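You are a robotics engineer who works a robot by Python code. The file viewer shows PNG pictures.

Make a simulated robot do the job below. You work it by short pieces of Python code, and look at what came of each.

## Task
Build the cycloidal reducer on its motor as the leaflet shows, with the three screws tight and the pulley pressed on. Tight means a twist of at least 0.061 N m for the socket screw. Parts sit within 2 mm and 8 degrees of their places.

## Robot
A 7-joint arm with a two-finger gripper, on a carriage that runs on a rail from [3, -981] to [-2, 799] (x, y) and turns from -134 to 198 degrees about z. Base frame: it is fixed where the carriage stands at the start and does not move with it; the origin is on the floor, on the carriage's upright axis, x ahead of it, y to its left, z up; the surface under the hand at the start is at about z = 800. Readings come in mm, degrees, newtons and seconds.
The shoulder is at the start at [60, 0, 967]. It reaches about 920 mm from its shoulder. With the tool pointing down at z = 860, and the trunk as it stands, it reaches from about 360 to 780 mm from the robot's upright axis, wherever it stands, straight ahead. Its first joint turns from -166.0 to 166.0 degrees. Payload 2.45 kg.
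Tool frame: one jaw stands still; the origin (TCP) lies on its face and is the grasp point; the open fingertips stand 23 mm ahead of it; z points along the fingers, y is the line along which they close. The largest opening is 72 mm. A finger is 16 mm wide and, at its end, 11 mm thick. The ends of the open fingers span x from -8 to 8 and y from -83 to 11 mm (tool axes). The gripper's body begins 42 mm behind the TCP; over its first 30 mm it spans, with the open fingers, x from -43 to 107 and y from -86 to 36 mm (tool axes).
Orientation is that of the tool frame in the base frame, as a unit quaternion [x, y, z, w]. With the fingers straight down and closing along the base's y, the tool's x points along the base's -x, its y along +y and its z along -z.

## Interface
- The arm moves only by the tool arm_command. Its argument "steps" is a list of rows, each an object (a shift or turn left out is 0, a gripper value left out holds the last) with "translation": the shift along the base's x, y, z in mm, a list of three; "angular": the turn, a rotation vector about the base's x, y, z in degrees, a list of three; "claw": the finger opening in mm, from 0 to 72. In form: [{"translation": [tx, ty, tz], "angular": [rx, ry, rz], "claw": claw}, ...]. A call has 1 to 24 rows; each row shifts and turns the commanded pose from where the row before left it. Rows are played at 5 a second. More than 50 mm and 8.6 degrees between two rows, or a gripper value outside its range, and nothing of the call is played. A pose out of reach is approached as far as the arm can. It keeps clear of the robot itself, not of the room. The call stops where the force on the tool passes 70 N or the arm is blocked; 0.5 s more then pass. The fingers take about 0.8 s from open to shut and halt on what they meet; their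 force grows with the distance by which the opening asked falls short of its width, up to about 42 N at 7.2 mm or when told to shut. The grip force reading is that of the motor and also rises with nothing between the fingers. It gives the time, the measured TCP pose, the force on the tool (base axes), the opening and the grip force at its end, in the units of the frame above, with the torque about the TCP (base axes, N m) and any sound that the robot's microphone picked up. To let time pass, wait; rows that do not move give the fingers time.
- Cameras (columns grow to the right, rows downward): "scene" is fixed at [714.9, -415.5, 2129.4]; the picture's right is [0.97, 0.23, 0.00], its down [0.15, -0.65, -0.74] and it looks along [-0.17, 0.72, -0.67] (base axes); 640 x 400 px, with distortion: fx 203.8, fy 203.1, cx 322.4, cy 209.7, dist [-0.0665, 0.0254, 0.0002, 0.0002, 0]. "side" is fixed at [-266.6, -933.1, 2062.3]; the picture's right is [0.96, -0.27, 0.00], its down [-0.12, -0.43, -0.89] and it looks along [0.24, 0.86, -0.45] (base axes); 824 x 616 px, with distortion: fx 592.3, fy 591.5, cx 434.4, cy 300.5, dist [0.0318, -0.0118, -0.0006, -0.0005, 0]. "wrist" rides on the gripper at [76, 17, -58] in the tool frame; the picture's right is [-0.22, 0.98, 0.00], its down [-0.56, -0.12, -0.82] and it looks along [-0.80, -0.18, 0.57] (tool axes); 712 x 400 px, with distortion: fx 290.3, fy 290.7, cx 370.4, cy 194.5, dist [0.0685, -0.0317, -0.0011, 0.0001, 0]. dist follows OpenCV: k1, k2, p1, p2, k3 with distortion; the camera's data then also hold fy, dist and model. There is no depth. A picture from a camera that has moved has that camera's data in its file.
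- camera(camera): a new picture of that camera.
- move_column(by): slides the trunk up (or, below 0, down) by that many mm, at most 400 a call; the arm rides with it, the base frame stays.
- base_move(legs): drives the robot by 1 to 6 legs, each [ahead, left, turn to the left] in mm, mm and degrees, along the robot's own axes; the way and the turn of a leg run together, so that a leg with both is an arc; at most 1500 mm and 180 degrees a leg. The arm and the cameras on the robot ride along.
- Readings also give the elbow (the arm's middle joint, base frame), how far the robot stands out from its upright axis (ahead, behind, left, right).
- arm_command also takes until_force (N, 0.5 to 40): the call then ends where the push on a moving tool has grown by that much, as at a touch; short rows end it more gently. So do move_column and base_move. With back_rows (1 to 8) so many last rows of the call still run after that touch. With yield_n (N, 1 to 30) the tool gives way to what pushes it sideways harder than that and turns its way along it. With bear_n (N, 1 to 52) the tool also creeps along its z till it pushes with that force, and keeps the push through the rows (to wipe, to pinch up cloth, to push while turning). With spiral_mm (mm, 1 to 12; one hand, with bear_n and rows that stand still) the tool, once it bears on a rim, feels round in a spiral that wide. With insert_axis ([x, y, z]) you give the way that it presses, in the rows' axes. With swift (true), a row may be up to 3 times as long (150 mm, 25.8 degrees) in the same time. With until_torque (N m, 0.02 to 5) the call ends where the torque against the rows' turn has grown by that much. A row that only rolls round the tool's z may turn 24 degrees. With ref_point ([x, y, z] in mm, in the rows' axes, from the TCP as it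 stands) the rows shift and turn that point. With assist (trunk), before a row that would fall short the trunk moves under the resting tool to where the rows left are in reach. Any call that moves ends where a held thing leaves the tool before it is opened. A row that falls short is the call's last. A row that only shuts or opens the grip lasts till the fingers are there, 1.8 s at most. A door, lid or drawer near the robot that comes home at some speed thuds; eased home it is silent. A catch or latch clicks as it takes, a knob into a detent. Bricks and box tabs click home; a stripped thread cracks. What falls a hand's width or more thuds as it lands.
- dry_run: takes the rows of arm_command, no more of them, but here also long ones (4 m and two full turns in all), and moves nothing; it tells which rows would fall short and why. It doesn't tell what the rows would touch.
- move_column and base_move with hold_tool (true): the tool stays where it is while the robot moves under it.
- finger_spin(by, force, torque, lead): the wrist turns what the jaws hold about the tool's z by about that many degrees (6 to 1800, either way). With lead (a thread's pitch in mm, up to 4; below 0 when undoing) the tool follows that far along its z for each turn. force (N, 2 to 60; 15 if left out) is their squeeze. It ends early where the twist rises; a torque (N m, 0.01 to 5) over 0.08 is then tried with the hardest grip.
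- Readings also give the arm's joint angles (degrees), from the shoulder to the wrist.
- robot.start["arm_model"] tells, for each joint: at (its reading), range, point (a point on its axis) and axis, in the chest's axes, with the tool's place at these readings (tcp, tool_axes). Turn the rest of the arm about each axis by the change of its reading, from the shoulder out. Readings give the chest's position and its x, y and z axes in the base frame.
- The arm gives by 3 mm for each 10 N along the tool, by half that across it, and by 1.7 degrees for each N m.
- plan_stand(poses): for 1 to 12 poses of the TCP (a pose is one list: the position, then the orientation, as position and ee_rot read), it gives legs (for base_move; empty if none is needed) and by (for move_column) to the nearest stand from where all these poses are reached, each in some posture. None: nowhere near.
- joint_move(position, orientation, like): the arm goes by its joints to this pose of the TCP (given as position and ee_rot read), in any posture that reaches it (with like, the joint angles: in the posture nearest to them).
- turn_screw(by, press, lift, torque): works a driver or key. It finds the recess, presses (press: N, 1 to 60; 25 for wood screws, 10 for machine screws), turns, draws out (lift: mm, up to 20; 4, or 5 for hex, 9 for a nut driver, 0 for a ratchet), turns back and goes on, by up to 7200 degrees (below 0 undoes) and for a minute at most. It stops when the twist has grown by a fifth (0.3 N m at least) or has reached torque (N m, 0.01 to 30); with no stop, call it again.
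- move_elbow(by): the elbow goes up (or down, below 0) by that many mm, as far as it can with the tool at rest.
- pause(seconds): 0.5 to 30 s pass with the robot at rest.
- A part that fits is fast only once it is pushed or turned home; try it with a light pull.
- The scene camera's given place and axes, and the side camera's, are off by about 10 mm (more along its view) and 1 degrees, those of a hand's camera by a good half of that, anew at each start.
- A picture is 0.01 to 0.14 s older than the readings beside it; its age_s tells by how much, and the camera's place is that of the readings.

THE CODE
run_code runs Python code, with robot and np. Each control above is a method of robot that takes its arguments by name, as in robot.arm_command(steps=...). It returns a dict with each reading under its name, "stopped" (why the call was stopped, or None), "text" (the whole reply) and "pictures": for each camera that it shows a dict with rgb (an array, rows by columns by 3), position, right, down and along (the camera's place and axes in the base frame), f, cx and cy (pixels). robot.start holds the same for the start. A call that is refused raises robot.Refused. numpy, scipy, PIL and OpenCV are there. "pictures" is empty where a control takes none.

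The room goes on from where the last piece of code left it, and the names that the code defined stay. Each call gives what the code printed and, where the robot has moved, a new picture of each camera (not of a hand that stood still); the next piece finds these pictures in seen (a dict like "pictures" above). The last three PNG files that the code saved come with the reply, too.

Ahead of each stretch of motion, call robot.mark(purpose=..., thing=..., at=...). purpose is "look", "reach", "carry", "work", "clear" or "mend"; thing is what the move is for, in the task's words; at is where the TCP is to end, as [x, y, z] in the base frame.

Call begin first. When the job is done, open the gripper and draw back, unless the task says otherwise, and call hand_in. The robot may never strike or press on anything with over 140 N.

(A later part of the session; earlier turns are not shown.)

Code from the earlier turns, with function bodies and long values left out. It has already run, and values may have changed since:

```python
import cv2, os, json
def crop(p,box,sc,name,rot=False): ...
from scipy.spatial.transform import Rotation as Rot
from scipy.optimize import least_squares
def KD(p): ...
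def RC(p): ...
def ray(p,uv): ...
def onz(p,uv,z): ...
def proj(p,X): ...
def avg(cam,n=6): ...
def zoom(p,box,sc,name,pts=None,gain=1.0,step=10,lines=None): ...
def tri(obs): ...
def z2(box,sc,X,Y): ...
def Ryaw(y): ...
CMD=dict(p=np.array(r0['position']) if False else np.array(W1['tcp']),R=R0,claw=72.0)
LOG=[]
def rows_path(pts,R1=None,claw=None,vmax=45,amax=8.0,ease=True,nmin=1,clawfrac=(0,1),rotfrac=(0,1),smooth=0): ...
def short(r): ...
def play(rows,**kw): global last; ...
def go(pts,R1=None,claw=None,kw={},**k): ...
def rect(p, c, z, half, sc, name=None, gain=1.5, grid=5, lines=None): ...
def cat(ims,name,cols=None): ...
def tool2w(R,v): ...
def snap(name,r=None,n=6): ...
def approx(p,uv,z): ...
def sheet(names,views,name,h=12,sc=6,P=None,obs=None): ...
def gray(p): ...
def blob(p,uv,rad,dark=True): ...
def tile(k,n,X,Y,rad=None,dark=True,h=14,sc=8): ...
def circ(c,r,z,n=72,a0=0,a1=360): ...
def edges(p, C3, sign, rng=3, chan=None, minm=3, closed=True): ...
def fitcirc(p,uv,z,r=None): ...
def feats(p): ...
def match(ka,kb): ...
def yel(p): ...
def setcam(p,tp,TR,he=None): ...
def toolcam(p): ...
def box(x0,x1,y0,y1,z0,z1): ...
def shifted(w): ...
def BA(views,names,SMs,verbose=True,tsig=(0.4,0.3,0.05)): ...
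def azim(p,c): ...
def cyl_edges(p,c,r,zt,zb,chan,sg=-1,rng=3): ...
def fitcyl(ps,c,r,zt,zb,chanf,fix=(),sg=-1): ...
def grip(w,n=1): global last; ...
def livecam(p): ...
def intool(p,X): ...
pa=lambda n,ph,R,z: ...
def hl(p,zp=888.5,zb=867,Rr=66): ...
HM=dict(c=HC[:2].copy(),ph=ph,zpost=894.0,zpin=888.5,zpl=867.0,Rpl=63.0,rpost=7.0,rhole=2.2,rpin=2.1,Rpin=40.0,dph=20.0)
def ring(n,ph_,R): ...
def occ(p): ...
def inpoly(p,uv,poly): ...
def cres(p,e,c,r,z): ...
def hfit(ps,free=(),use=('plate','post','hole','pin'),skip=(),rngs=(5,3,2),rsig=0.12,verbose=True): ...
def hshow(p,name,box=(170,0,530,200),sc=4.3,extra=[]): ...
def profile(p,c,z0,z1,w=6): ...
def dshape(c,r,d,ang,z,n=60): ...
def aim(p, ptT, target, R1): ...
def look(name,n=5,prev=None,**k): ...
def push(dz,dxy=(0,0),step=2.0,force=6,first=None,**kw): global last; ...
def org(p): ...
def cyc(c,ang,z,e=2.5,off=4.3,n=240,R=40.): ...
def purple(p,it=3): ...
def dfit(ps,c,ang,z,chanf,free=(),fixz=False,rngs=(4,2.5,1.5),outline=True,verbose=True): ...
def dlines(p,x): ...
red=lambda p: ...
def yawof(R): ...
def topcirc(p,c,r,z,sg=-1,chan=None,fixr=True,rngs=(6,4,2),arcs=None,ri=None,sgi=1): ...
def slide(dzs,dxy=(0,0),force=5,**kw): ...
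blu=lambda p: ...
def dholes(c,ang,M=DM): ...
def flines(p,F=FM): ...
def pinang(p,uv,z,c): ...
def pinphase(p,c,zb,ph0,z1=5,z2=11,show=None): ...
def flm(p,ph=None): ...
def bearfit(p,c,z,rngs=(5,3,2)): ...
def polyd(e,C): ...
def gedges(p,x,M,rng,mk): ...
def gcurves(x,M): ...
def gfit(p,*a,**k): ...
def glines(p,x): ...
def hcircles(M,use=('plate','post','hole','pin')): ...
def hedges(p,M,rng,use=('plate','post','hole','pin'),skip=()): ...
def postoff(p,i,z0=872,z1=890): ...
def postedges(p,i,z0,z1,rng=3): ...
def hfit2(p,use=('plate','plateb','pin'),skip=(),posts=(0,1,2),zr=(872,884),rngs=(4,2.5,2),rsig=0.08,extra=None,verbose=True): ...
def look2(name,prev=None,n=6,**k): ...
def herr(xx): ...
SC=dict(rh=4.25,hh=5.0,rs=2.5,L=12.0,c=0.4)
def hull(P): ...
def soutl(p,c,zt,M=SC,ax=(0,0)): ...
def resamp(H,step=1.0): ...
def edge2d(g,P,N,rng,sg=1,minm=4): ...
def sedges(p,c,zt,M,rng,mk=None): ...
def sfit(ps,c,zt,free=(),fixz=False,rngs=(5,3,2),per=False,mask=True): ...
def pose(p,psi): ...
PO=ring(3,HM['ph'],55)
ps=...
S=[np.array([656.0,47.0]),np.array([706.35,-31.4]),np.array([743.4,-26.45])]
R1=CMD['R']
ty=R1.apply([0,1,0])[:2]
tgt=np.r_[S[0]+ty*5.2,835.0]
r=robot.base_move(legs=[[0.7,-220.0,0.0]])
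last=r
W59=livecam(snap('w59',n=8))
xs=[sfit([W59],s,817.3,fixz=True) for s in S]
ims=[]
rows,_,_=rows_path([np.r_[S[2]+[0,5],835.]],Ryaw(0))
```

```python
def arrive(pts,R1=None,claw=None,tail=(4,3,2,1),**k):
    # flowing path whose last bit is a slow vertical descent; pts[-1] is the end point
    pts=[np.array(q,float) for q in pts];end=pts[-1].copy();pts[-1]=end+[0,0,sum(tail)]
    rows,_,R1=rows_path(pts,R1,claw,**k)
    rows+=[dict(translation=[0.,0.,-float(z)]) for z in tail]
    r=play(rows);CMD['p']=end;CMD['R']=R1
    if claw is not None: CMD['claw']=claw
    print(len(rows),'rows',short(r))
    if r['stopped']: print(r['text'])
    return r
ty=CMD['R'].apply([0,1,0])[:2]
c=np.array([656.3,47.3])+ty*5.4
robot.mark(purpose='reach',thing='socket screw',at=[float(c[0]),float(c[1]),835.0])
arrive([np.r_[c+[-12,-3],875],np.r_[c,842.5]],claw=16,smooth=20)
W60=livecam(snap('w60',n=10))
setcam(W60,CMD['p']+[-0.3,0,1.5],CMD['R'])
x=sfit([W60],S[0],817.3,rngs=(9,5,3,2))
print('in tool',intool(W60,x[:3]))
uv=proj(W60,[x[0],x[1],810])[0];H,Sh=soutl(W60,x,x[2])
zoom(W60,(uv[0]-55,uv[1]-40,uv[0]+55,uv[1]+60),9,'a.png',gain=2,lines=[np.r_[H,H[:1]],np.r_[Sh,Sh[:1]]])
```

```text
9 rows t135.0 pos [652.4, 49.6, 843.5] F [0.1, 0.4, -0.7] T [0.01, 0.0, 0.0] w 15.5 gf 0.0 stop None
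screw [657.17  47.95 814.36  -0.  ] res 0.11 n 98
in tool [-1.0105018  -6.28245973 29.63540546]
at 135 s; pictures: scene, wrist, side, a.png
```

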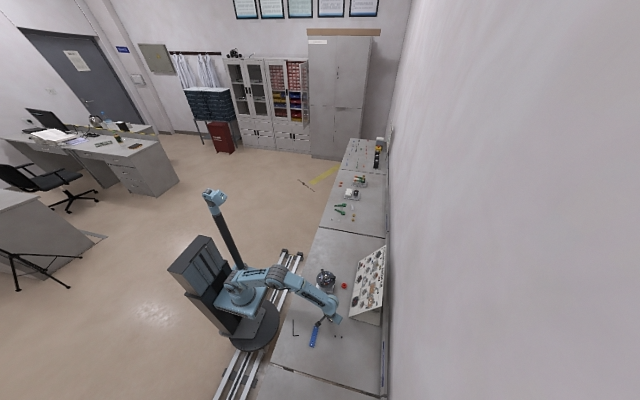

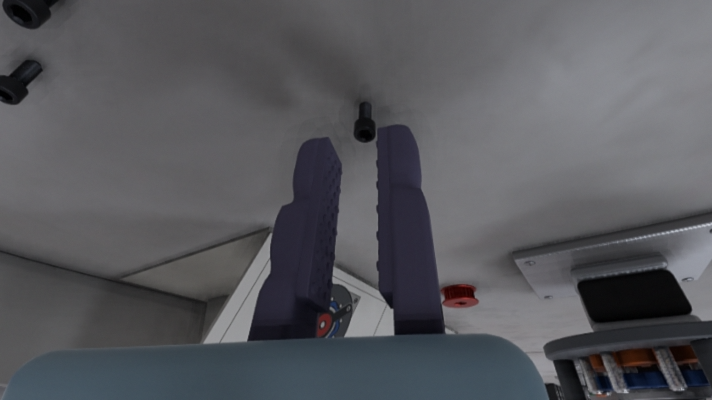

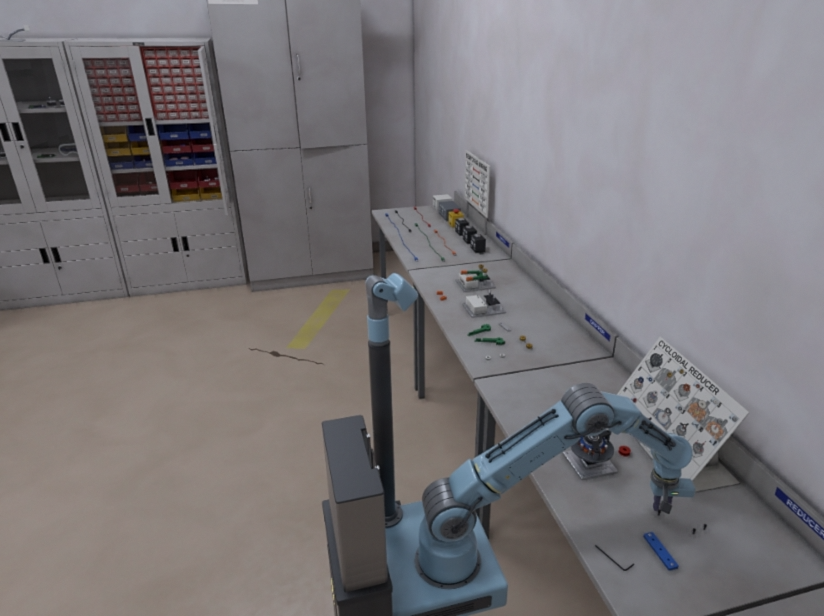

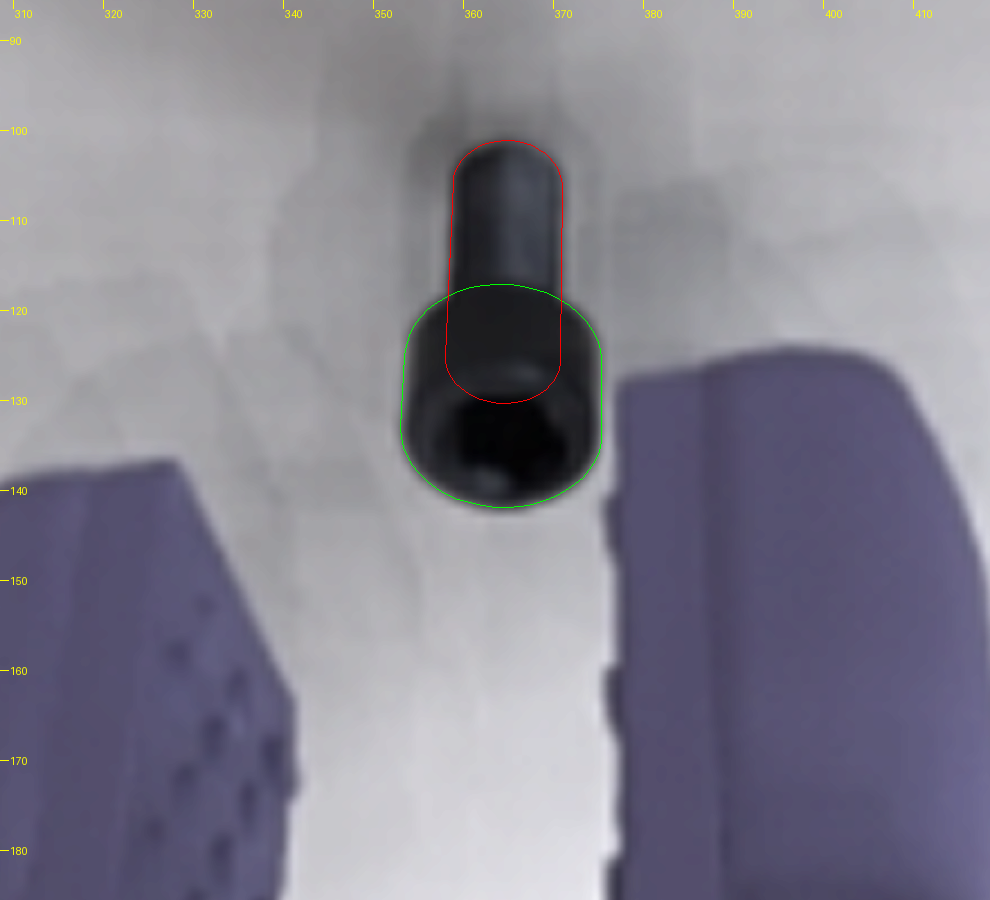

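```python
def sfit2(p,c,ztip=800.8,free=('rh','hh','rs','L'),M0=None,rngs=(4,3,2,2)):
    M=dict(M0 or SC);x=np.r_[c[0],c[1],[M[k] for k in free]]
    for rng in rngs:
        M.update(zip(free,x[2:]));E=sedges(p,x,ztip+M['hh']+M['L'],M,rng,purple(p,2))
        def f(a):
            N=dict(M);N.update(zip(free,a[2:]))
            return np.concatenate([polyd(e,A) for A,e in zip(soutl(p,a,ztip+N['hh']+N['L'],N),E) if len(e)])
        o=least_squares(f,x,loss='soft_l1',f_scale=0.3,x_scale='jac');x=o.x
    M.update(zip(free,x[2:]));zt=ztip+M['hh']+M['L']
    print('screw',x.round(2),'top %.2f res %.2f n %d'%(zt,np.median(np.abs(o.fun)),len(o.fun)),'in tool',intool(p,[x[0],x[1],zt]).round(2))
    return np.r_[x[:2],zt],M
x,M=sfit2(W60,[656.2,46.0])
def tproj(p,P): return proj(p,p['tp']+p['TR'].apply(np.array(P,float)))
H,Sh=soutl(W60,x,x[2],M)
w=15.5
L1=tproj(W60,[[8,0,0],[8,0,23],[-8,0,23],[-8,0,0]]);L2=tproj(W60,[[8,-w,0],[8,-w,23],[-8,-w,23],[-8,-w,0]])
zoom(W60,(300,90,420,200),8,'a.png',gain=2,lines=[np.r_[H,H[:1]],np.r_[Sh,Sh[:1]],L1,L2])
# the other two screws in this view
for s in S[1:]: 
    try: sfit2(W60,s,free=(),M0=M,rngs=(8,5,3,2))
    except Exception as e: print(e)
```

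```text
screw [655.64  45.72   3.97   5.38   2.44  11.25] top 817.43 res 0.06 n 96 in tool [ 1.61 -5.6  26.57]
screw [706.56 -33.96] top 817.43 res 0.09 n 72 in tool [ 59.47 -80.38  26.57]
screw [742.62 -26.04] top 817.43 res 0.19 n 38 in tool [  39.87 -111.66   26.57]
at 135 s; pictures: a.png
```

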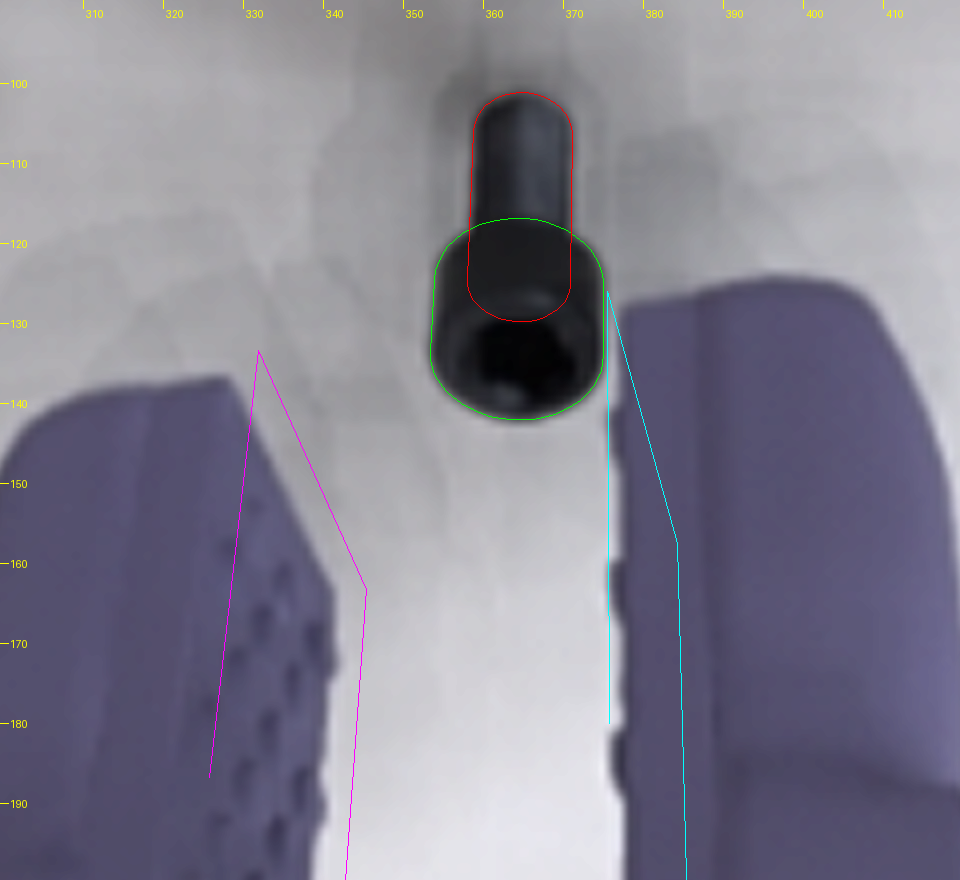

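```python
SM=dict(M)
d=CMD['R'].apply([1.0,-0.7,0])[:2]
r=slide([2.5,3,2,1],dxy=d,force=5)
W61=livecam(snap('w61',n=10))
setcam(W61,CMD['p']+[-0.3,0,1.5],CMD['R'])
x,M=sfit2(W61,x[:2],free=(),M0=SM,rngs=(6,4,3,2))
H,Sh=soutl(W61,x,x[2],M)
zoom(W61,(300,100,420,200),8,'a.png',gain=2,lines=[np.r_[H,H[:1]],np.r_[Sh,Sh[:1]],L1,L2])
```

```text
t136.0 pos [652.6, 48.3, 837.0] F [-1.4, 0.5, 4.4] T [0.05, 0.05, -0.04] w 15.5 gf 0.0 stop None
screw [654.29  45.41] top 817.43 res 0.39 n 79 in tool [ 1.35 -3.73 18.07]
at 136 s; pictures: scene, wrist, side, a.png
```

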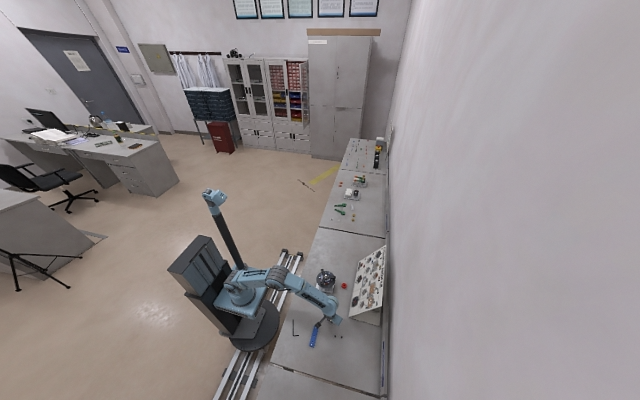

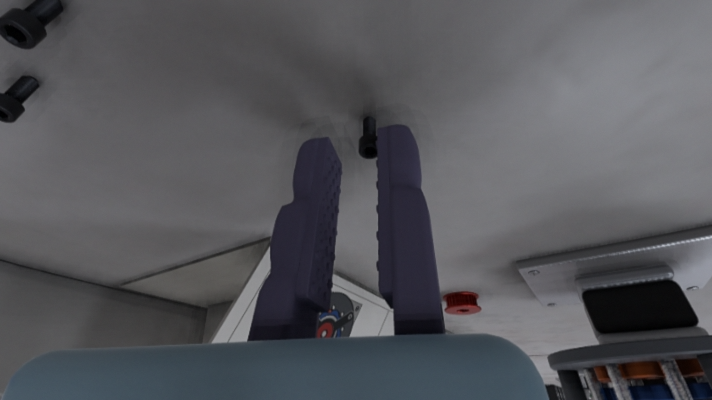

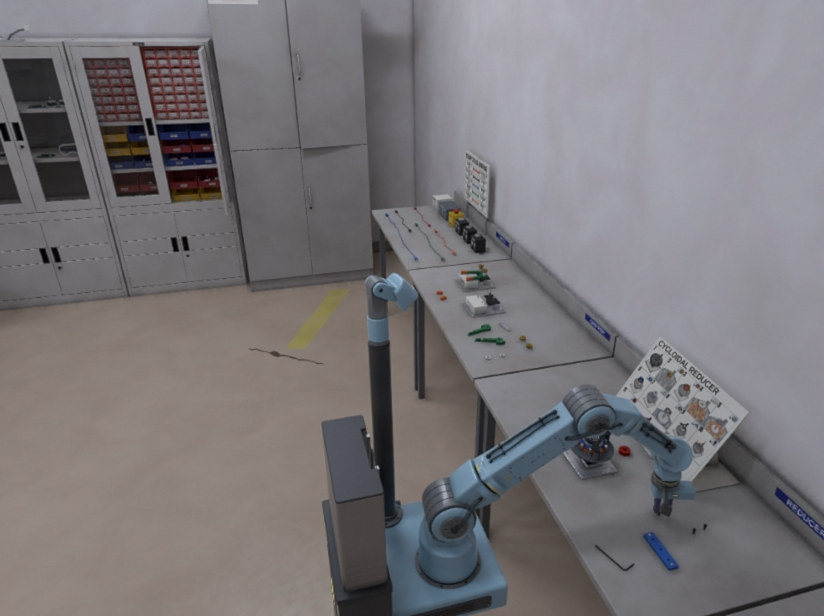

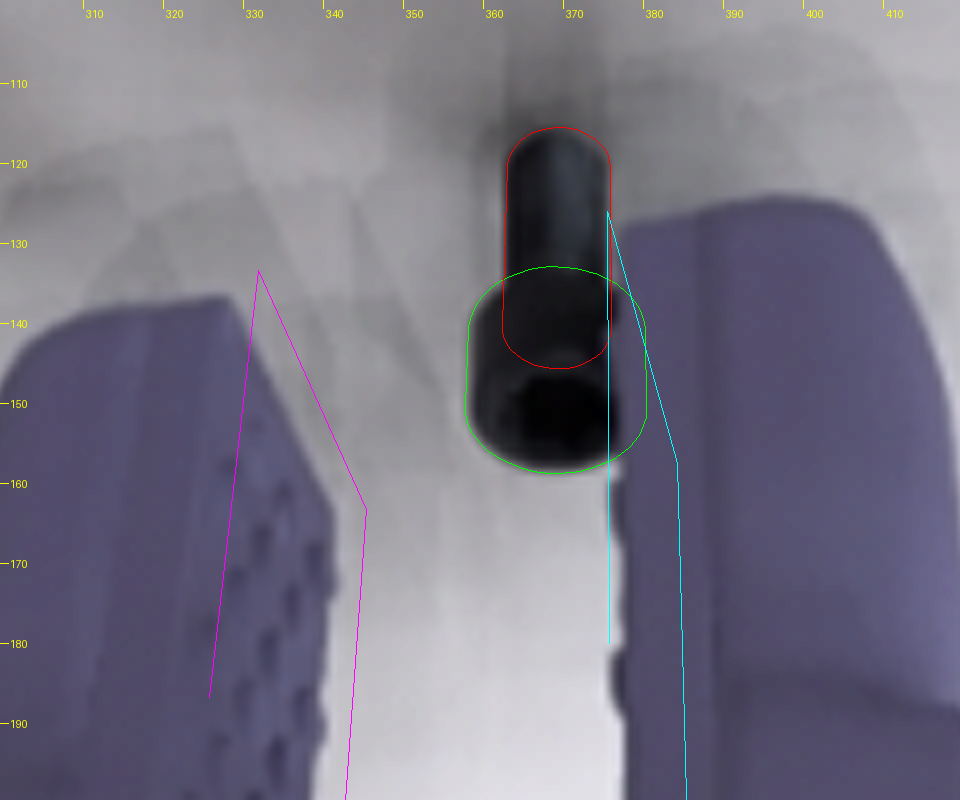

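```python
def relmove(p,q,pts,zs,win=15,rsig=0.05):
    g0=cv2.cvtColor(p['rgb'],cv2.COLOR_RGB2GRAY);g1=cv2.cvtColor(q['rgb'],cv2.COLOR_RGB2GRAY)
    pts=np.array(pts,np.float32);X=np.array([onz(p,u,z) for u,z in zip(pts,zs)])
    u0=proj(q,X).astype(np.float32)
    u1,st,er=cv2.calcOpticalFlowPyrLK(g0,g1,pts.reshape(-1,1,2),u0.reshape(-1,1,2).copy(),winSize=(win,win),maxLevel=1,flags=cv2.OPTFLOW_USE_INITIAL_FLOW,criteria=(3,60,0.001))
    u1=u1.reshape(-1,2)
    def un(x):
        a={k:q[k] for k in('f','fy','cx','cy','dist')};setcam(a,q['tp']+x[:3],Rot.from_rotvec(x[3:],degrees=True)*q['TR']);return a
    o=least_squares(lambda x:np.r_[((proj(un(x),X)-u1)/0.15).ravel(),x[3:]/rsig],np.zeros(6),loss='soft_l1')
    print('corr',o.x.round(2),'sd',np.sqrt(np.diag(np.linalg.inv(o.jac.T@o.jac))).round(2));print((proj(un(o.x),X)-u1).round(2).tolist())
    return un(o.x)
pts=[(33,66),(20,92),(27,18),(513,253),(532,265),(549,297),(690,279),(460,293),(95,279),(270,229),(578,280),(668,270)]
zs=[803,814,816,805,805,805,805,810,801,801,815,815]
q=relmove(W60,W61,pts,zs)
print('move in tool',W60['TR'].inv().apply(q['tp']-W60['tp']))
W61.update(q)
x,M=sfit2(W61,x[:2],free=(),M0=SM,rngs=(4,3,2))
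x2=sfit([W61],x,815,rngs=(4,3,2));print(intool(W61,x2[:3]))
H,Sh=soutl(W61,x,x[2],M)
cat([zoom(W61,(345,105,400,170),10,None,gain=3),zoom(W61,(345,105,400,170),10,None,gain=3,lines=[np.r_[H,H[:1]],np.r_[Sh,Sh[:1]]])],'a.png')
```

```text
corr [-0.03 -1.    1.8  -0.07 -0.06 -0.04] sd [0.13 0.07 0.1  0.03 0.03 0.03]
[[-0.21, 0.31], [-0.03, 0.1], [0.12, -0.15], [0.39, 0.21], [-0.12, -0.24], [-0.3, 0.18], [0.06, 0.01], [-0.18, 0.32], [-0.02, -0.04], [3.19, -1.68], [-0.07, -0.05], [0.06, -0.26]]
move in tool [ 1.95140654 -1.01218342  6.69950983]
screw [655.34  45.84] top 817.43 res 0.22 n 76 in tool [-0.38 -4.23 19.88]
screw [656.72  47.96 814.88  -0.  ] res 0.28 n 79
[-2.83271396 -4.80718125 22.42229845]
at 136 s; pictures: a.png
```

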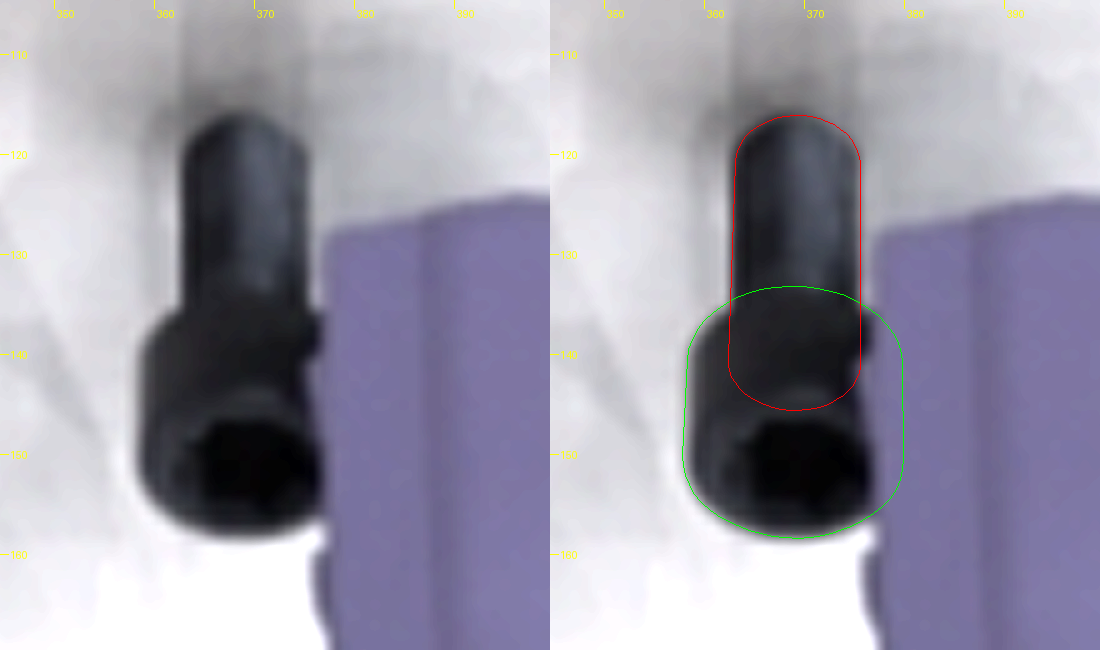

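```python
robot.mark(purpose='mend',thing='socket screw',at=[float(v) for v in CMD['p']+[-0.9,0.3,1.5]])
d=CMD['R'].apply([-0.1,0.9,0])
r=play([dict(translation=[0,0,2.6]),dict(translation=[0,0,0.2]),dict(translation=[float(d[0]),float(d[1]),0.])]);CMD['p']=CMD['p']+[d[0],d[1],2.8];print(short(r))
W62=livecam(snap('w62',n=10));setcam(W62,CMD['p']+[-0.3,0,1.5],CMD['R'])
W62.update(relmove(W60,W62,pts,zs))
print('move in tool',W60['TR'].inv().apply(W62['tp']-W60['tp']))
x,M=sfit2(W62,x[:2],free=(),M0=SM,rngs=(5,4,3,2))
H,Sh=soutl(W62,x,x[2],M)
cat([zoom(W62,(345,105,400,170),10,None,gain=3),zoom(W62,(345,105,400,170),10,None,gain=3,lines=[np.r_[H,H[:1]],np.r_[Sh,Sh[:1]]])],'a.png')
```

```text
t137.0 pos [650.7, 47.1, 838.2] F [-0.3, 0.3, 0.6] T [0.0, -0.02, 0.0] w 15.5 gf 0.0 stop None
corr [-0.48 -1.4  -0.04 -0.09 -0.03 -0.04] sd [0.12 0.07 0.09 0.03 0.04 0.03]
[[-0.2, 0.2], [-0.04, -0.01], [0.14, 0.01], [-0.01, 0.18], [-0.06, -0.16], [0.24, 0.17], [-0.04, -0.0], [-0.03, 0.28], [-0.78, -0.24], [1.67, -1.14], [-0.05, -0.05], [0.09, -0.33]]
move in tool [2.37993953 0.1807302  5.7379475 ]
screw [655.5  45.8] top 817.43 res 0.08 n 86 in tool [-0.83 -5.59 20.84]
at 137 s; pictures: scene, wrist, side, a.png
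```

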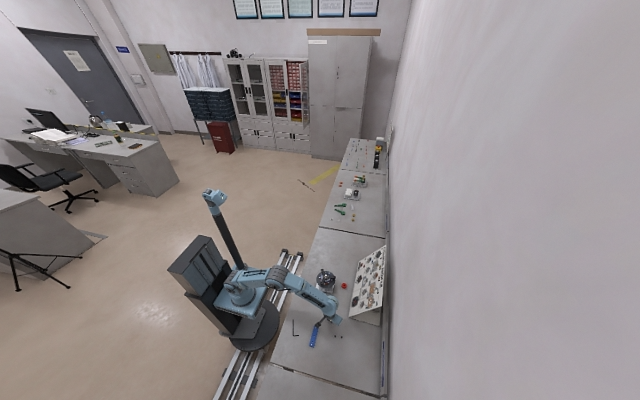

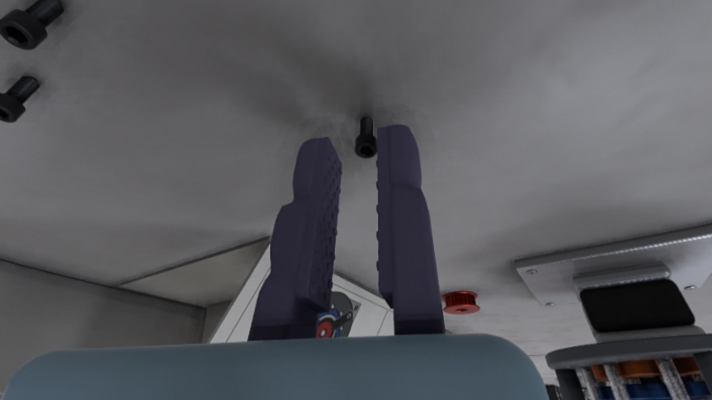

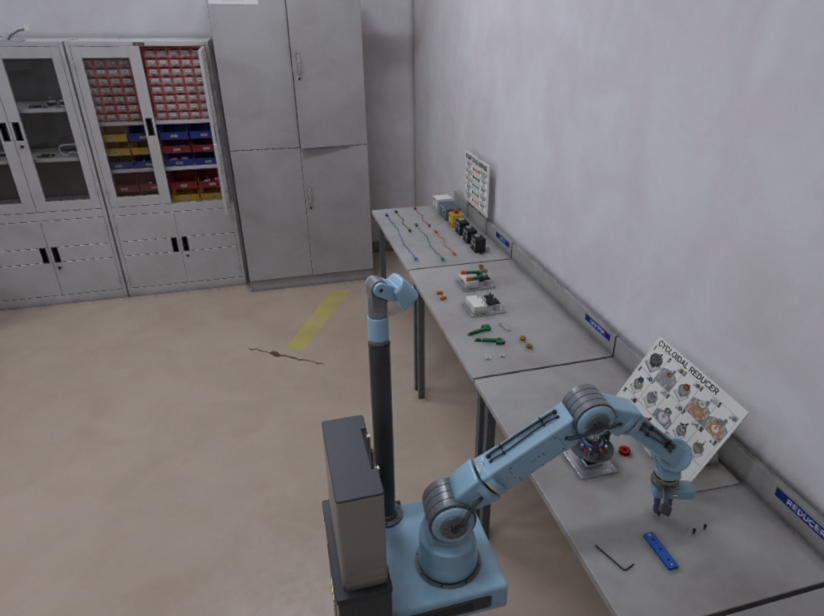

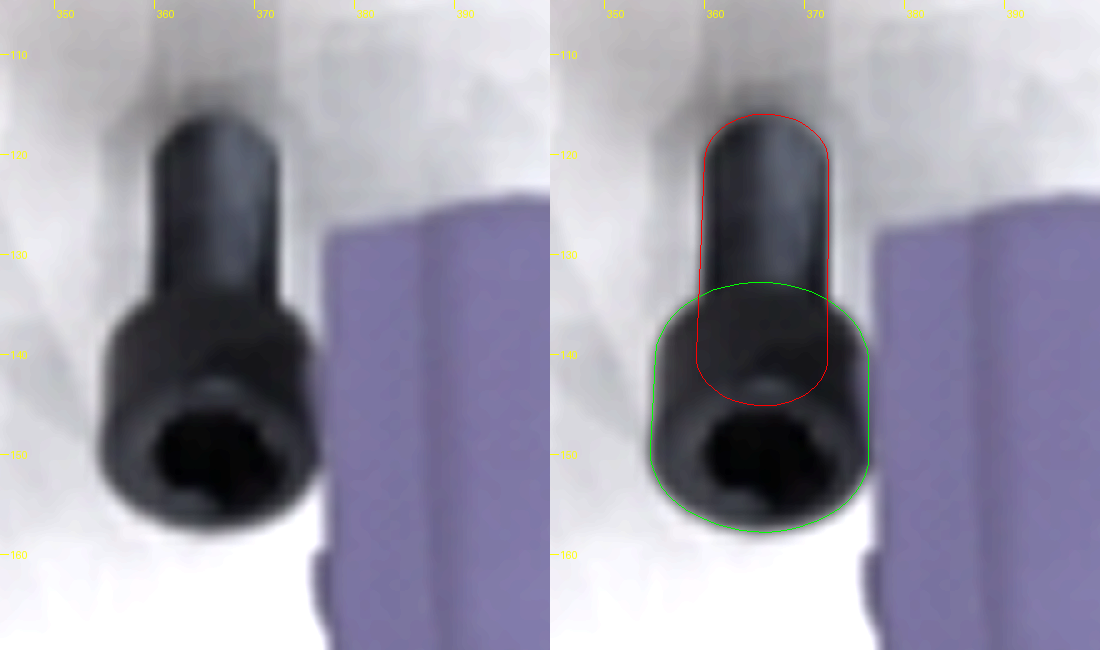

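```python
robot.mark(purpose='reach',thing='socket screw',at=[float(v) for v in CMD['p']+[0,0,-1.5]])
d=CMD['R'].apply([-0.5,-0.15,0])[:2]
r=slide([1.6,1.4],dxy=d,force=3)
W63=livecam(snap('w63',n=10));setcam(W63,CMD['p']+[-0.8,-1.4,1.5],CMD['R'])
W63.update(relmove(W60,W63,pts,zs))
print('move in tool',W60['TR'].inv().apply(W63['tp']-W60['tp']))
x,M=sfit2(W63,x[:2],free=(),M0=SM,rngs=(5,4,3,2))
H,Sh=soutl(W63,x,x[2],M)
cat([zoom(W63,(345,105,400,170),10,None,gain=3),zoom(W63,(345,105,400,170),10,None,gain=3,lines=[np.r_[H,H[:1]],np.r_[Sh,Sh[:1]]])],'a.png')
```

```text
t137.8 pos [651.5, 49.5, 836.0] F [0.2, 0.6, -0.2] T [0.01, 0.02, 0.01] w 15.5 gf 0.1 stop None
corr [-0.27  0.78  0.29 -0.08 -0.04 -0.06] sd [0.15 0.08 0.11 0.04 0.05 0.03]
[[-0.33, 0.35], [-0.06, -0.05], [0.59, 0.02], [0.26, 0.33], [-0.36, -0.48], [0.15, 0.31], [0.01, -0.09], [-0.25, 0.27], [-0.6, -0.57], [0.12, -0.32], [0.0, 0.0], [0.04, -0.38]]
move in tool [1.24174656 0.56406575 8.40507489]
screw [655.54  45.79] top 817.43 res 0.07 n 94 in tool [ 0.31 -6.02 18.17]
at 138 s; pictures: scene, wrist, side, a.png
```

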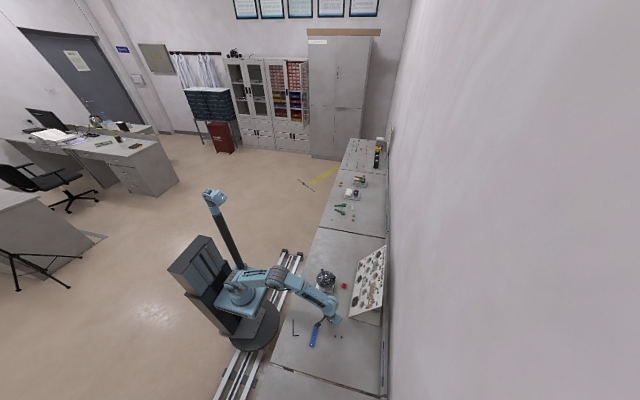

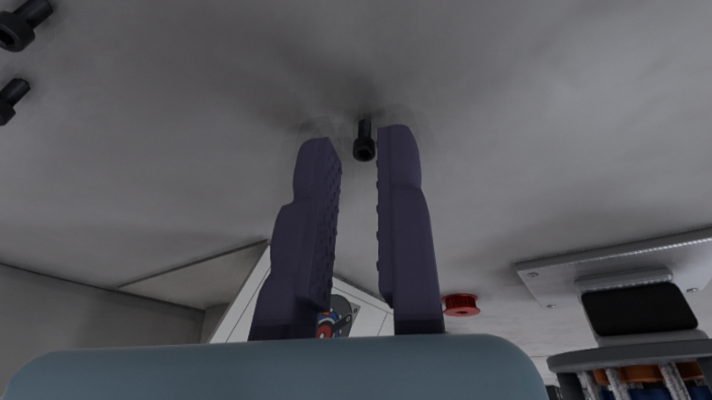

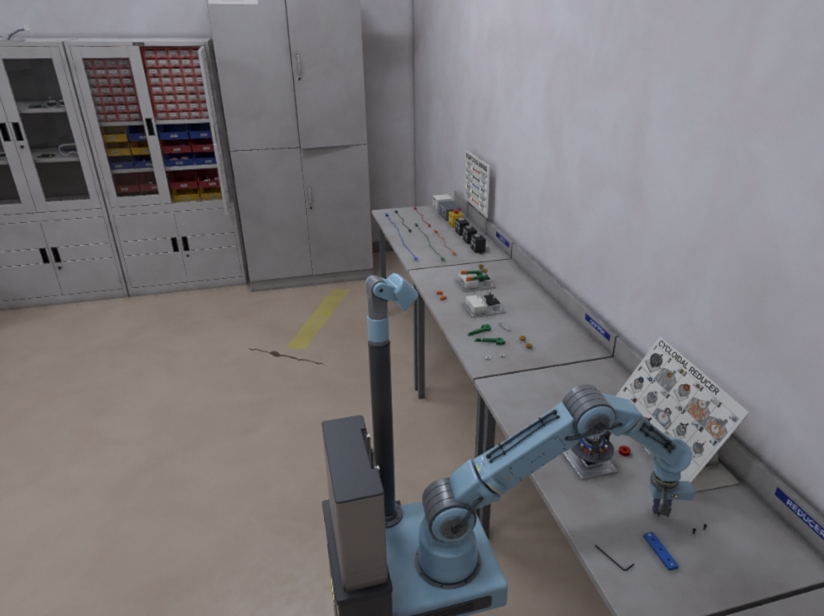

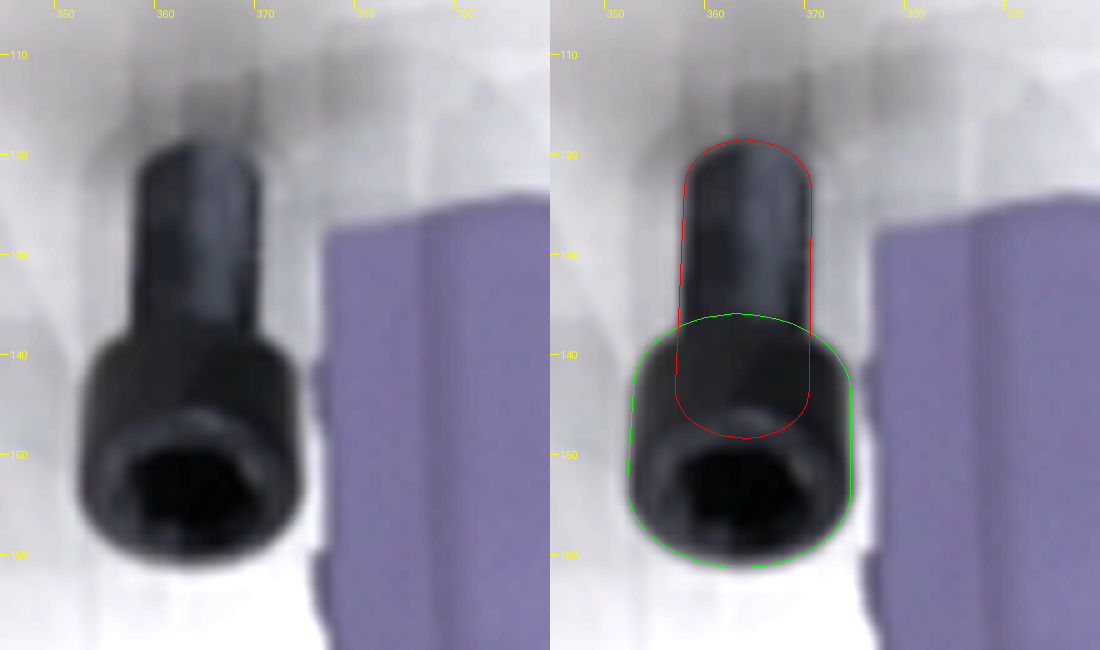

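```python
d=CMD['R'].apply([0.1,-1.3,0.3])
r=play([dict(translation=[float(v) for v in d]),dict(translation=[0,0,0]),dict(claw=3.0)]);CMD['p']=CMD['p']+d;CMD['claw']=3.0;print(short(r))
W64=livecam(snap('w64',n=10));setcam(W64,CMD['p']+[-0.8,-1.0,1.5],CMD['R'])
W64.update(relmove(W60,W64,pts,zs))
print('move in tool',W60['TR'].inv().apply(W64['tp']-W60['tp']))
x,M=sfit2(W64,x[:2],free=(),M0=SM,rngs=(5,4,3,2))
H,Sh=soutl(W64,x,x[2],M)
cat([zoom(W64,(340,105,400,175),9,None,gain=3),zoom(W64,(340,105,400,175),9,None,gain=3,lines=[np.r_[H,H[:1]],np.r_[Sh,Sh[:1]]])],'a.png')
```

```text
t138.9 pos [653.1, 48.0, 833.7] F [-0.2, -0.7, -0.4] T [0.02, -0.03, 0.01] w 8.3 gf 26.1 stop None
corr [ 0.22  0.3  -0.06 -0.06 -0.04 -0.01] sd [0.15 0.08 0.11 0.04 0.05 0.03]
[[-0.32, 0.55], [0.02, 0.24], [0.46, -0.12], [0.89, 0.4], [-0.09, -0.44], [-0.19, 0.17], [0.08, -0.0], [-0.14, 0.38], [-0.23, -0.68], [-25.54, -9.72], [0.12, -0.21], [0.07, -0.26]]
move in tool [ 1.25031676 -1.21621958  9.0635361 ]
screw [655.41  45.9 ] top 817.43 res 0.13 n 52 in tool [ 0.26 -4.08 17.51]
at 139 s; pictures: scene, wrist, side, a.png
```

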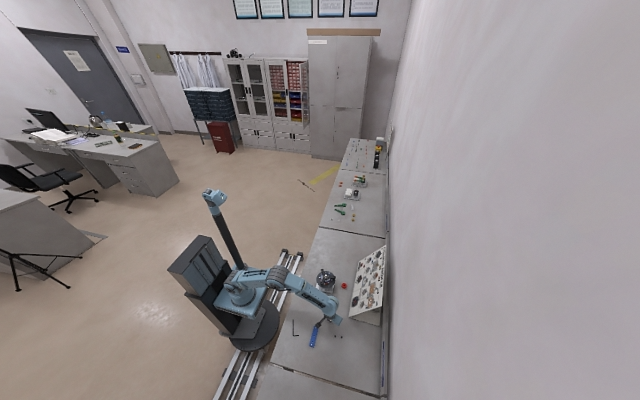

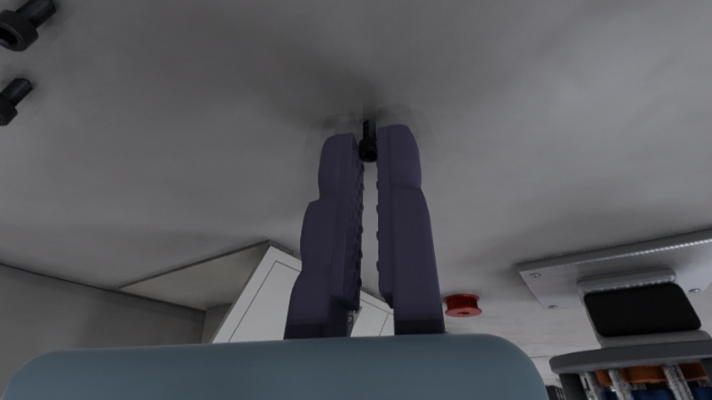

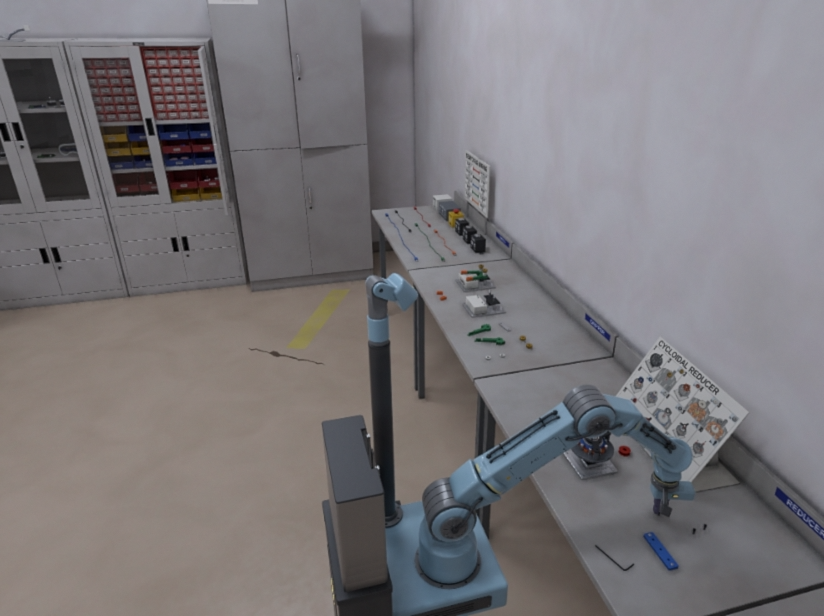

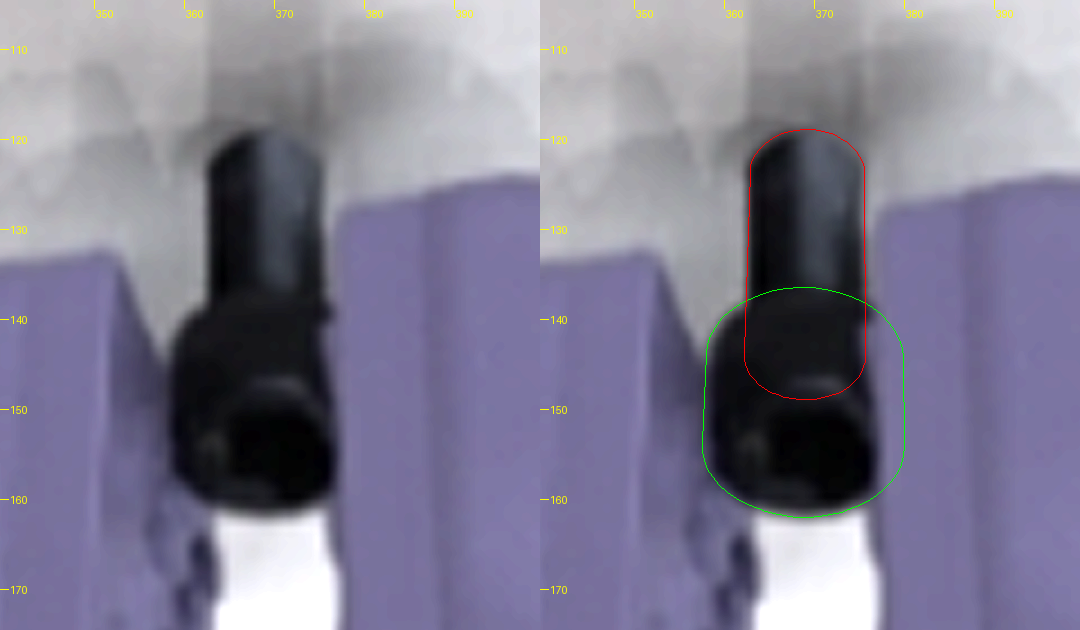

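```python
tipT=np.array([0.2,-4.1,34.15])
R1=CMD['R']
tgt=np.r_[PO[2],906.0]-R1.apply(tipT)-[-0.3,0,1.5]
robot.mark(purpose='carry',thing='socket screw',at=[float(tgt[0]),float(tgt[1]),928.0])
p0=CMD['p'].copy()
arrive([p0+[0,0,30],[590,165,952],np.r_[tgt[:2]+[2,-4],958],tgt],smooth=35)
W65=look2('w65',n=10)
print(np.round(W65['tp']+W65['TR'].apply(tipT),2),'post',PO[2].round(2))
crop(W65,(200,0,560,260),3,'a.png')
```

```text
12 rows t141.6 pos [555.1, 231.4, 939.2] F [0.7, 0.2, 0.3] T [-0.03, 0.01, -0.01] w 8.3 gf 35.0 stop None
dev [-0.28  1.09  0.5   0.08  0.02  0.  ] sd [0.1  0.09 0.14] plate:63/0.09 pin3:10/0.60 pin4:5/0.18 plateb:68/0.12 posts [-0.17 -0.19  0.05  0.1 ]
[558.32 230.13 904.99] post [558.3  228.99]
at 142 s; pictures: scene, wrist, side, a.png
```

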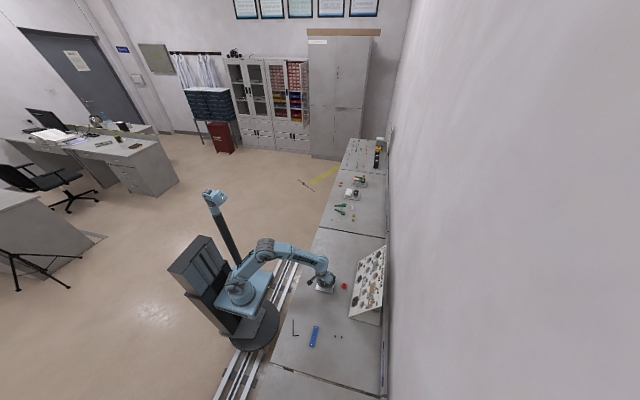

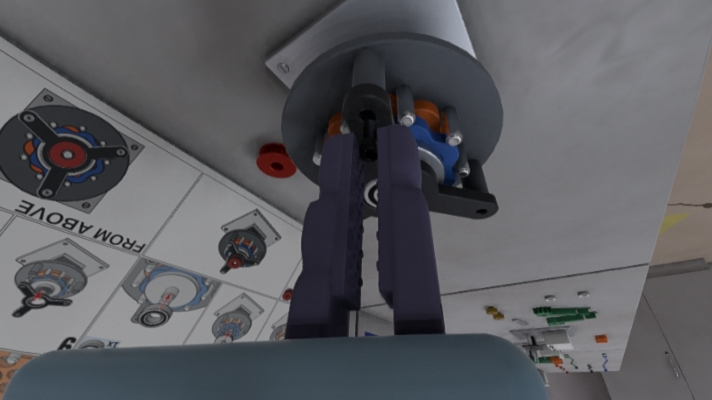

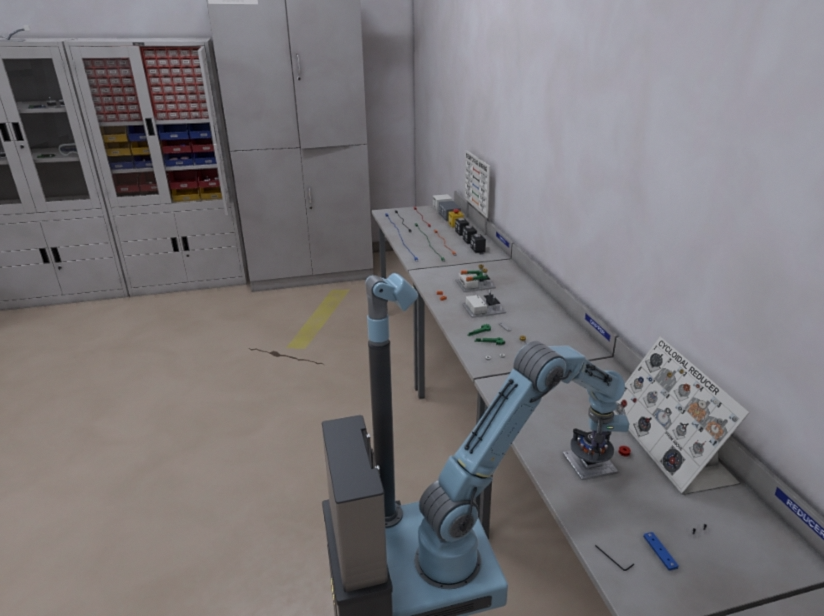

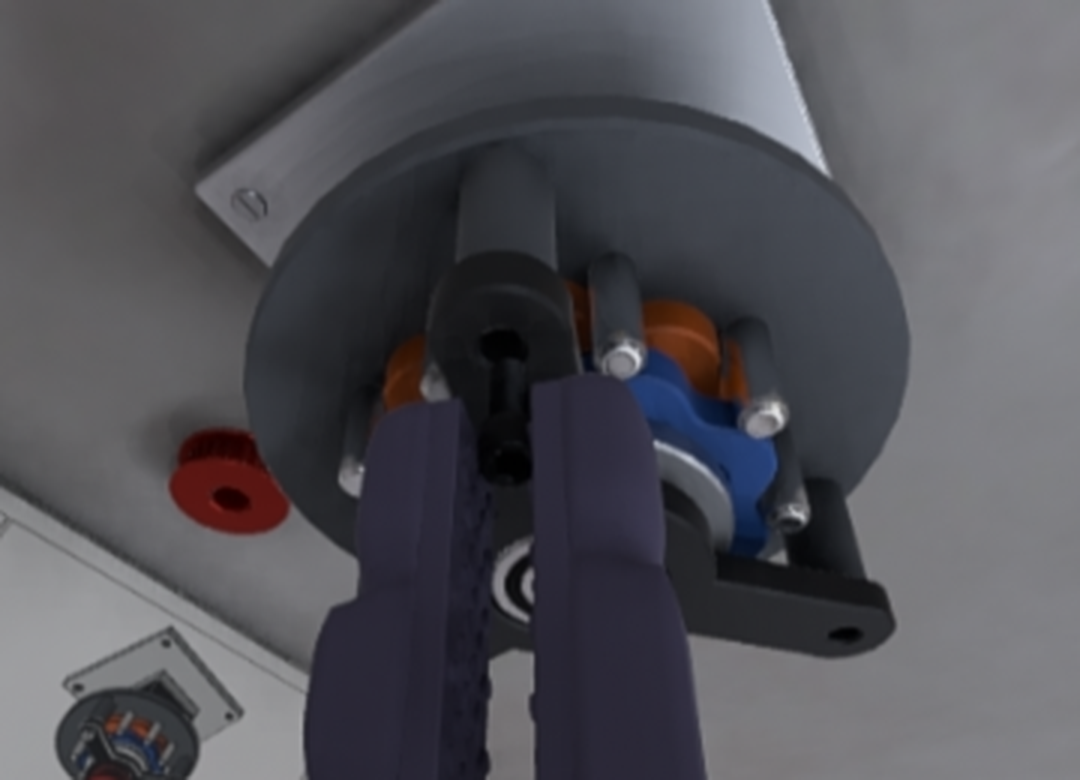

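```python
def holeview(p,i,tipT,name=None,sc=12,M=SM,gain=4.5):
    c=PO[i];uv=proj(p,[c[0],c[1],902.4])[0]
    top=p['tp']+p['TR'].apply(tipT-[0,0,M['hh']+M['L']]);H,Sh=soutl(p,top,top[2],M)
    L=[proj(p,circ(c,3.5,902.4,48)),proj(p,circ(c,2.7,901.6,48)),np.r_[H,H[:1]],np.r_[Sh,Sh[:1]]]
    box=(uv[0]-22,uv[1]-22,uv[0]+22,uv[1]+50)
    cat([zoom(p,box,sc,None,gain=gain),zoom(p,box,sc,None,gain=gain,lines=L)],name or 'a.png')
holeview(W65,2,tipT)
```

```text
at 142 s; pictures: a.png
```

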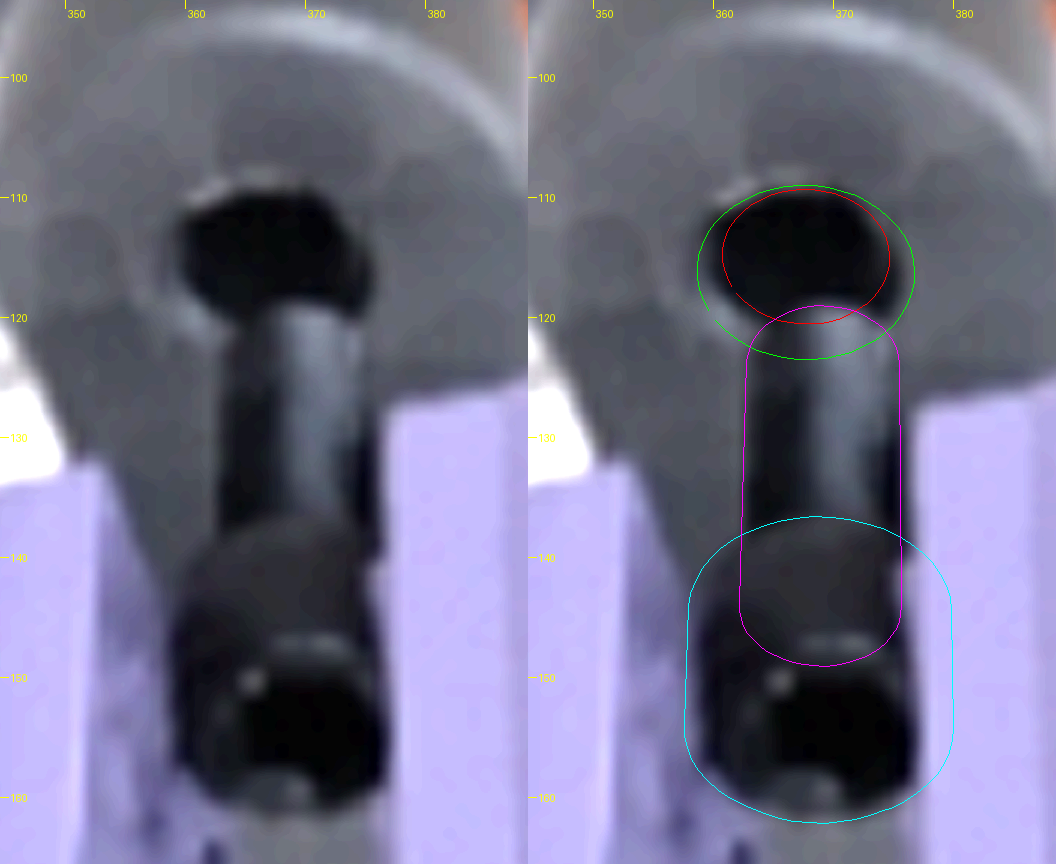

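```python
r=slide([0.5,1.5,1.5,2],dxy=(0.0,-0.95),force=3)
W66=look2('w66',W65,n=10)
print(np.round(W66['tp']+W66['TR'].apply(tipT),2),'post',PO[2].round(2))
holeview(W66,2,tipT)
```

```text
t142.7 pos [556.1, 229.8, 935.0] F [0.5, 0.0, -0.4] T [0.02, 0.0, -0.02] w 8.3 gf 35.8 stop None
dev [0.18 0.79 0.73 0.08 0.02 0.02] sd [0.09 0.09 0.13] plate:62/0.07 pin3:12/0.64 pin4:5/0.15 plateb:64/0.13 posts [-0.17 -0.19  0.09  0.1 ]
[558.77 228.88 899.72] post [558.3  228.99]
at 143 s; pictures: scene, wrist, side, a.png
```

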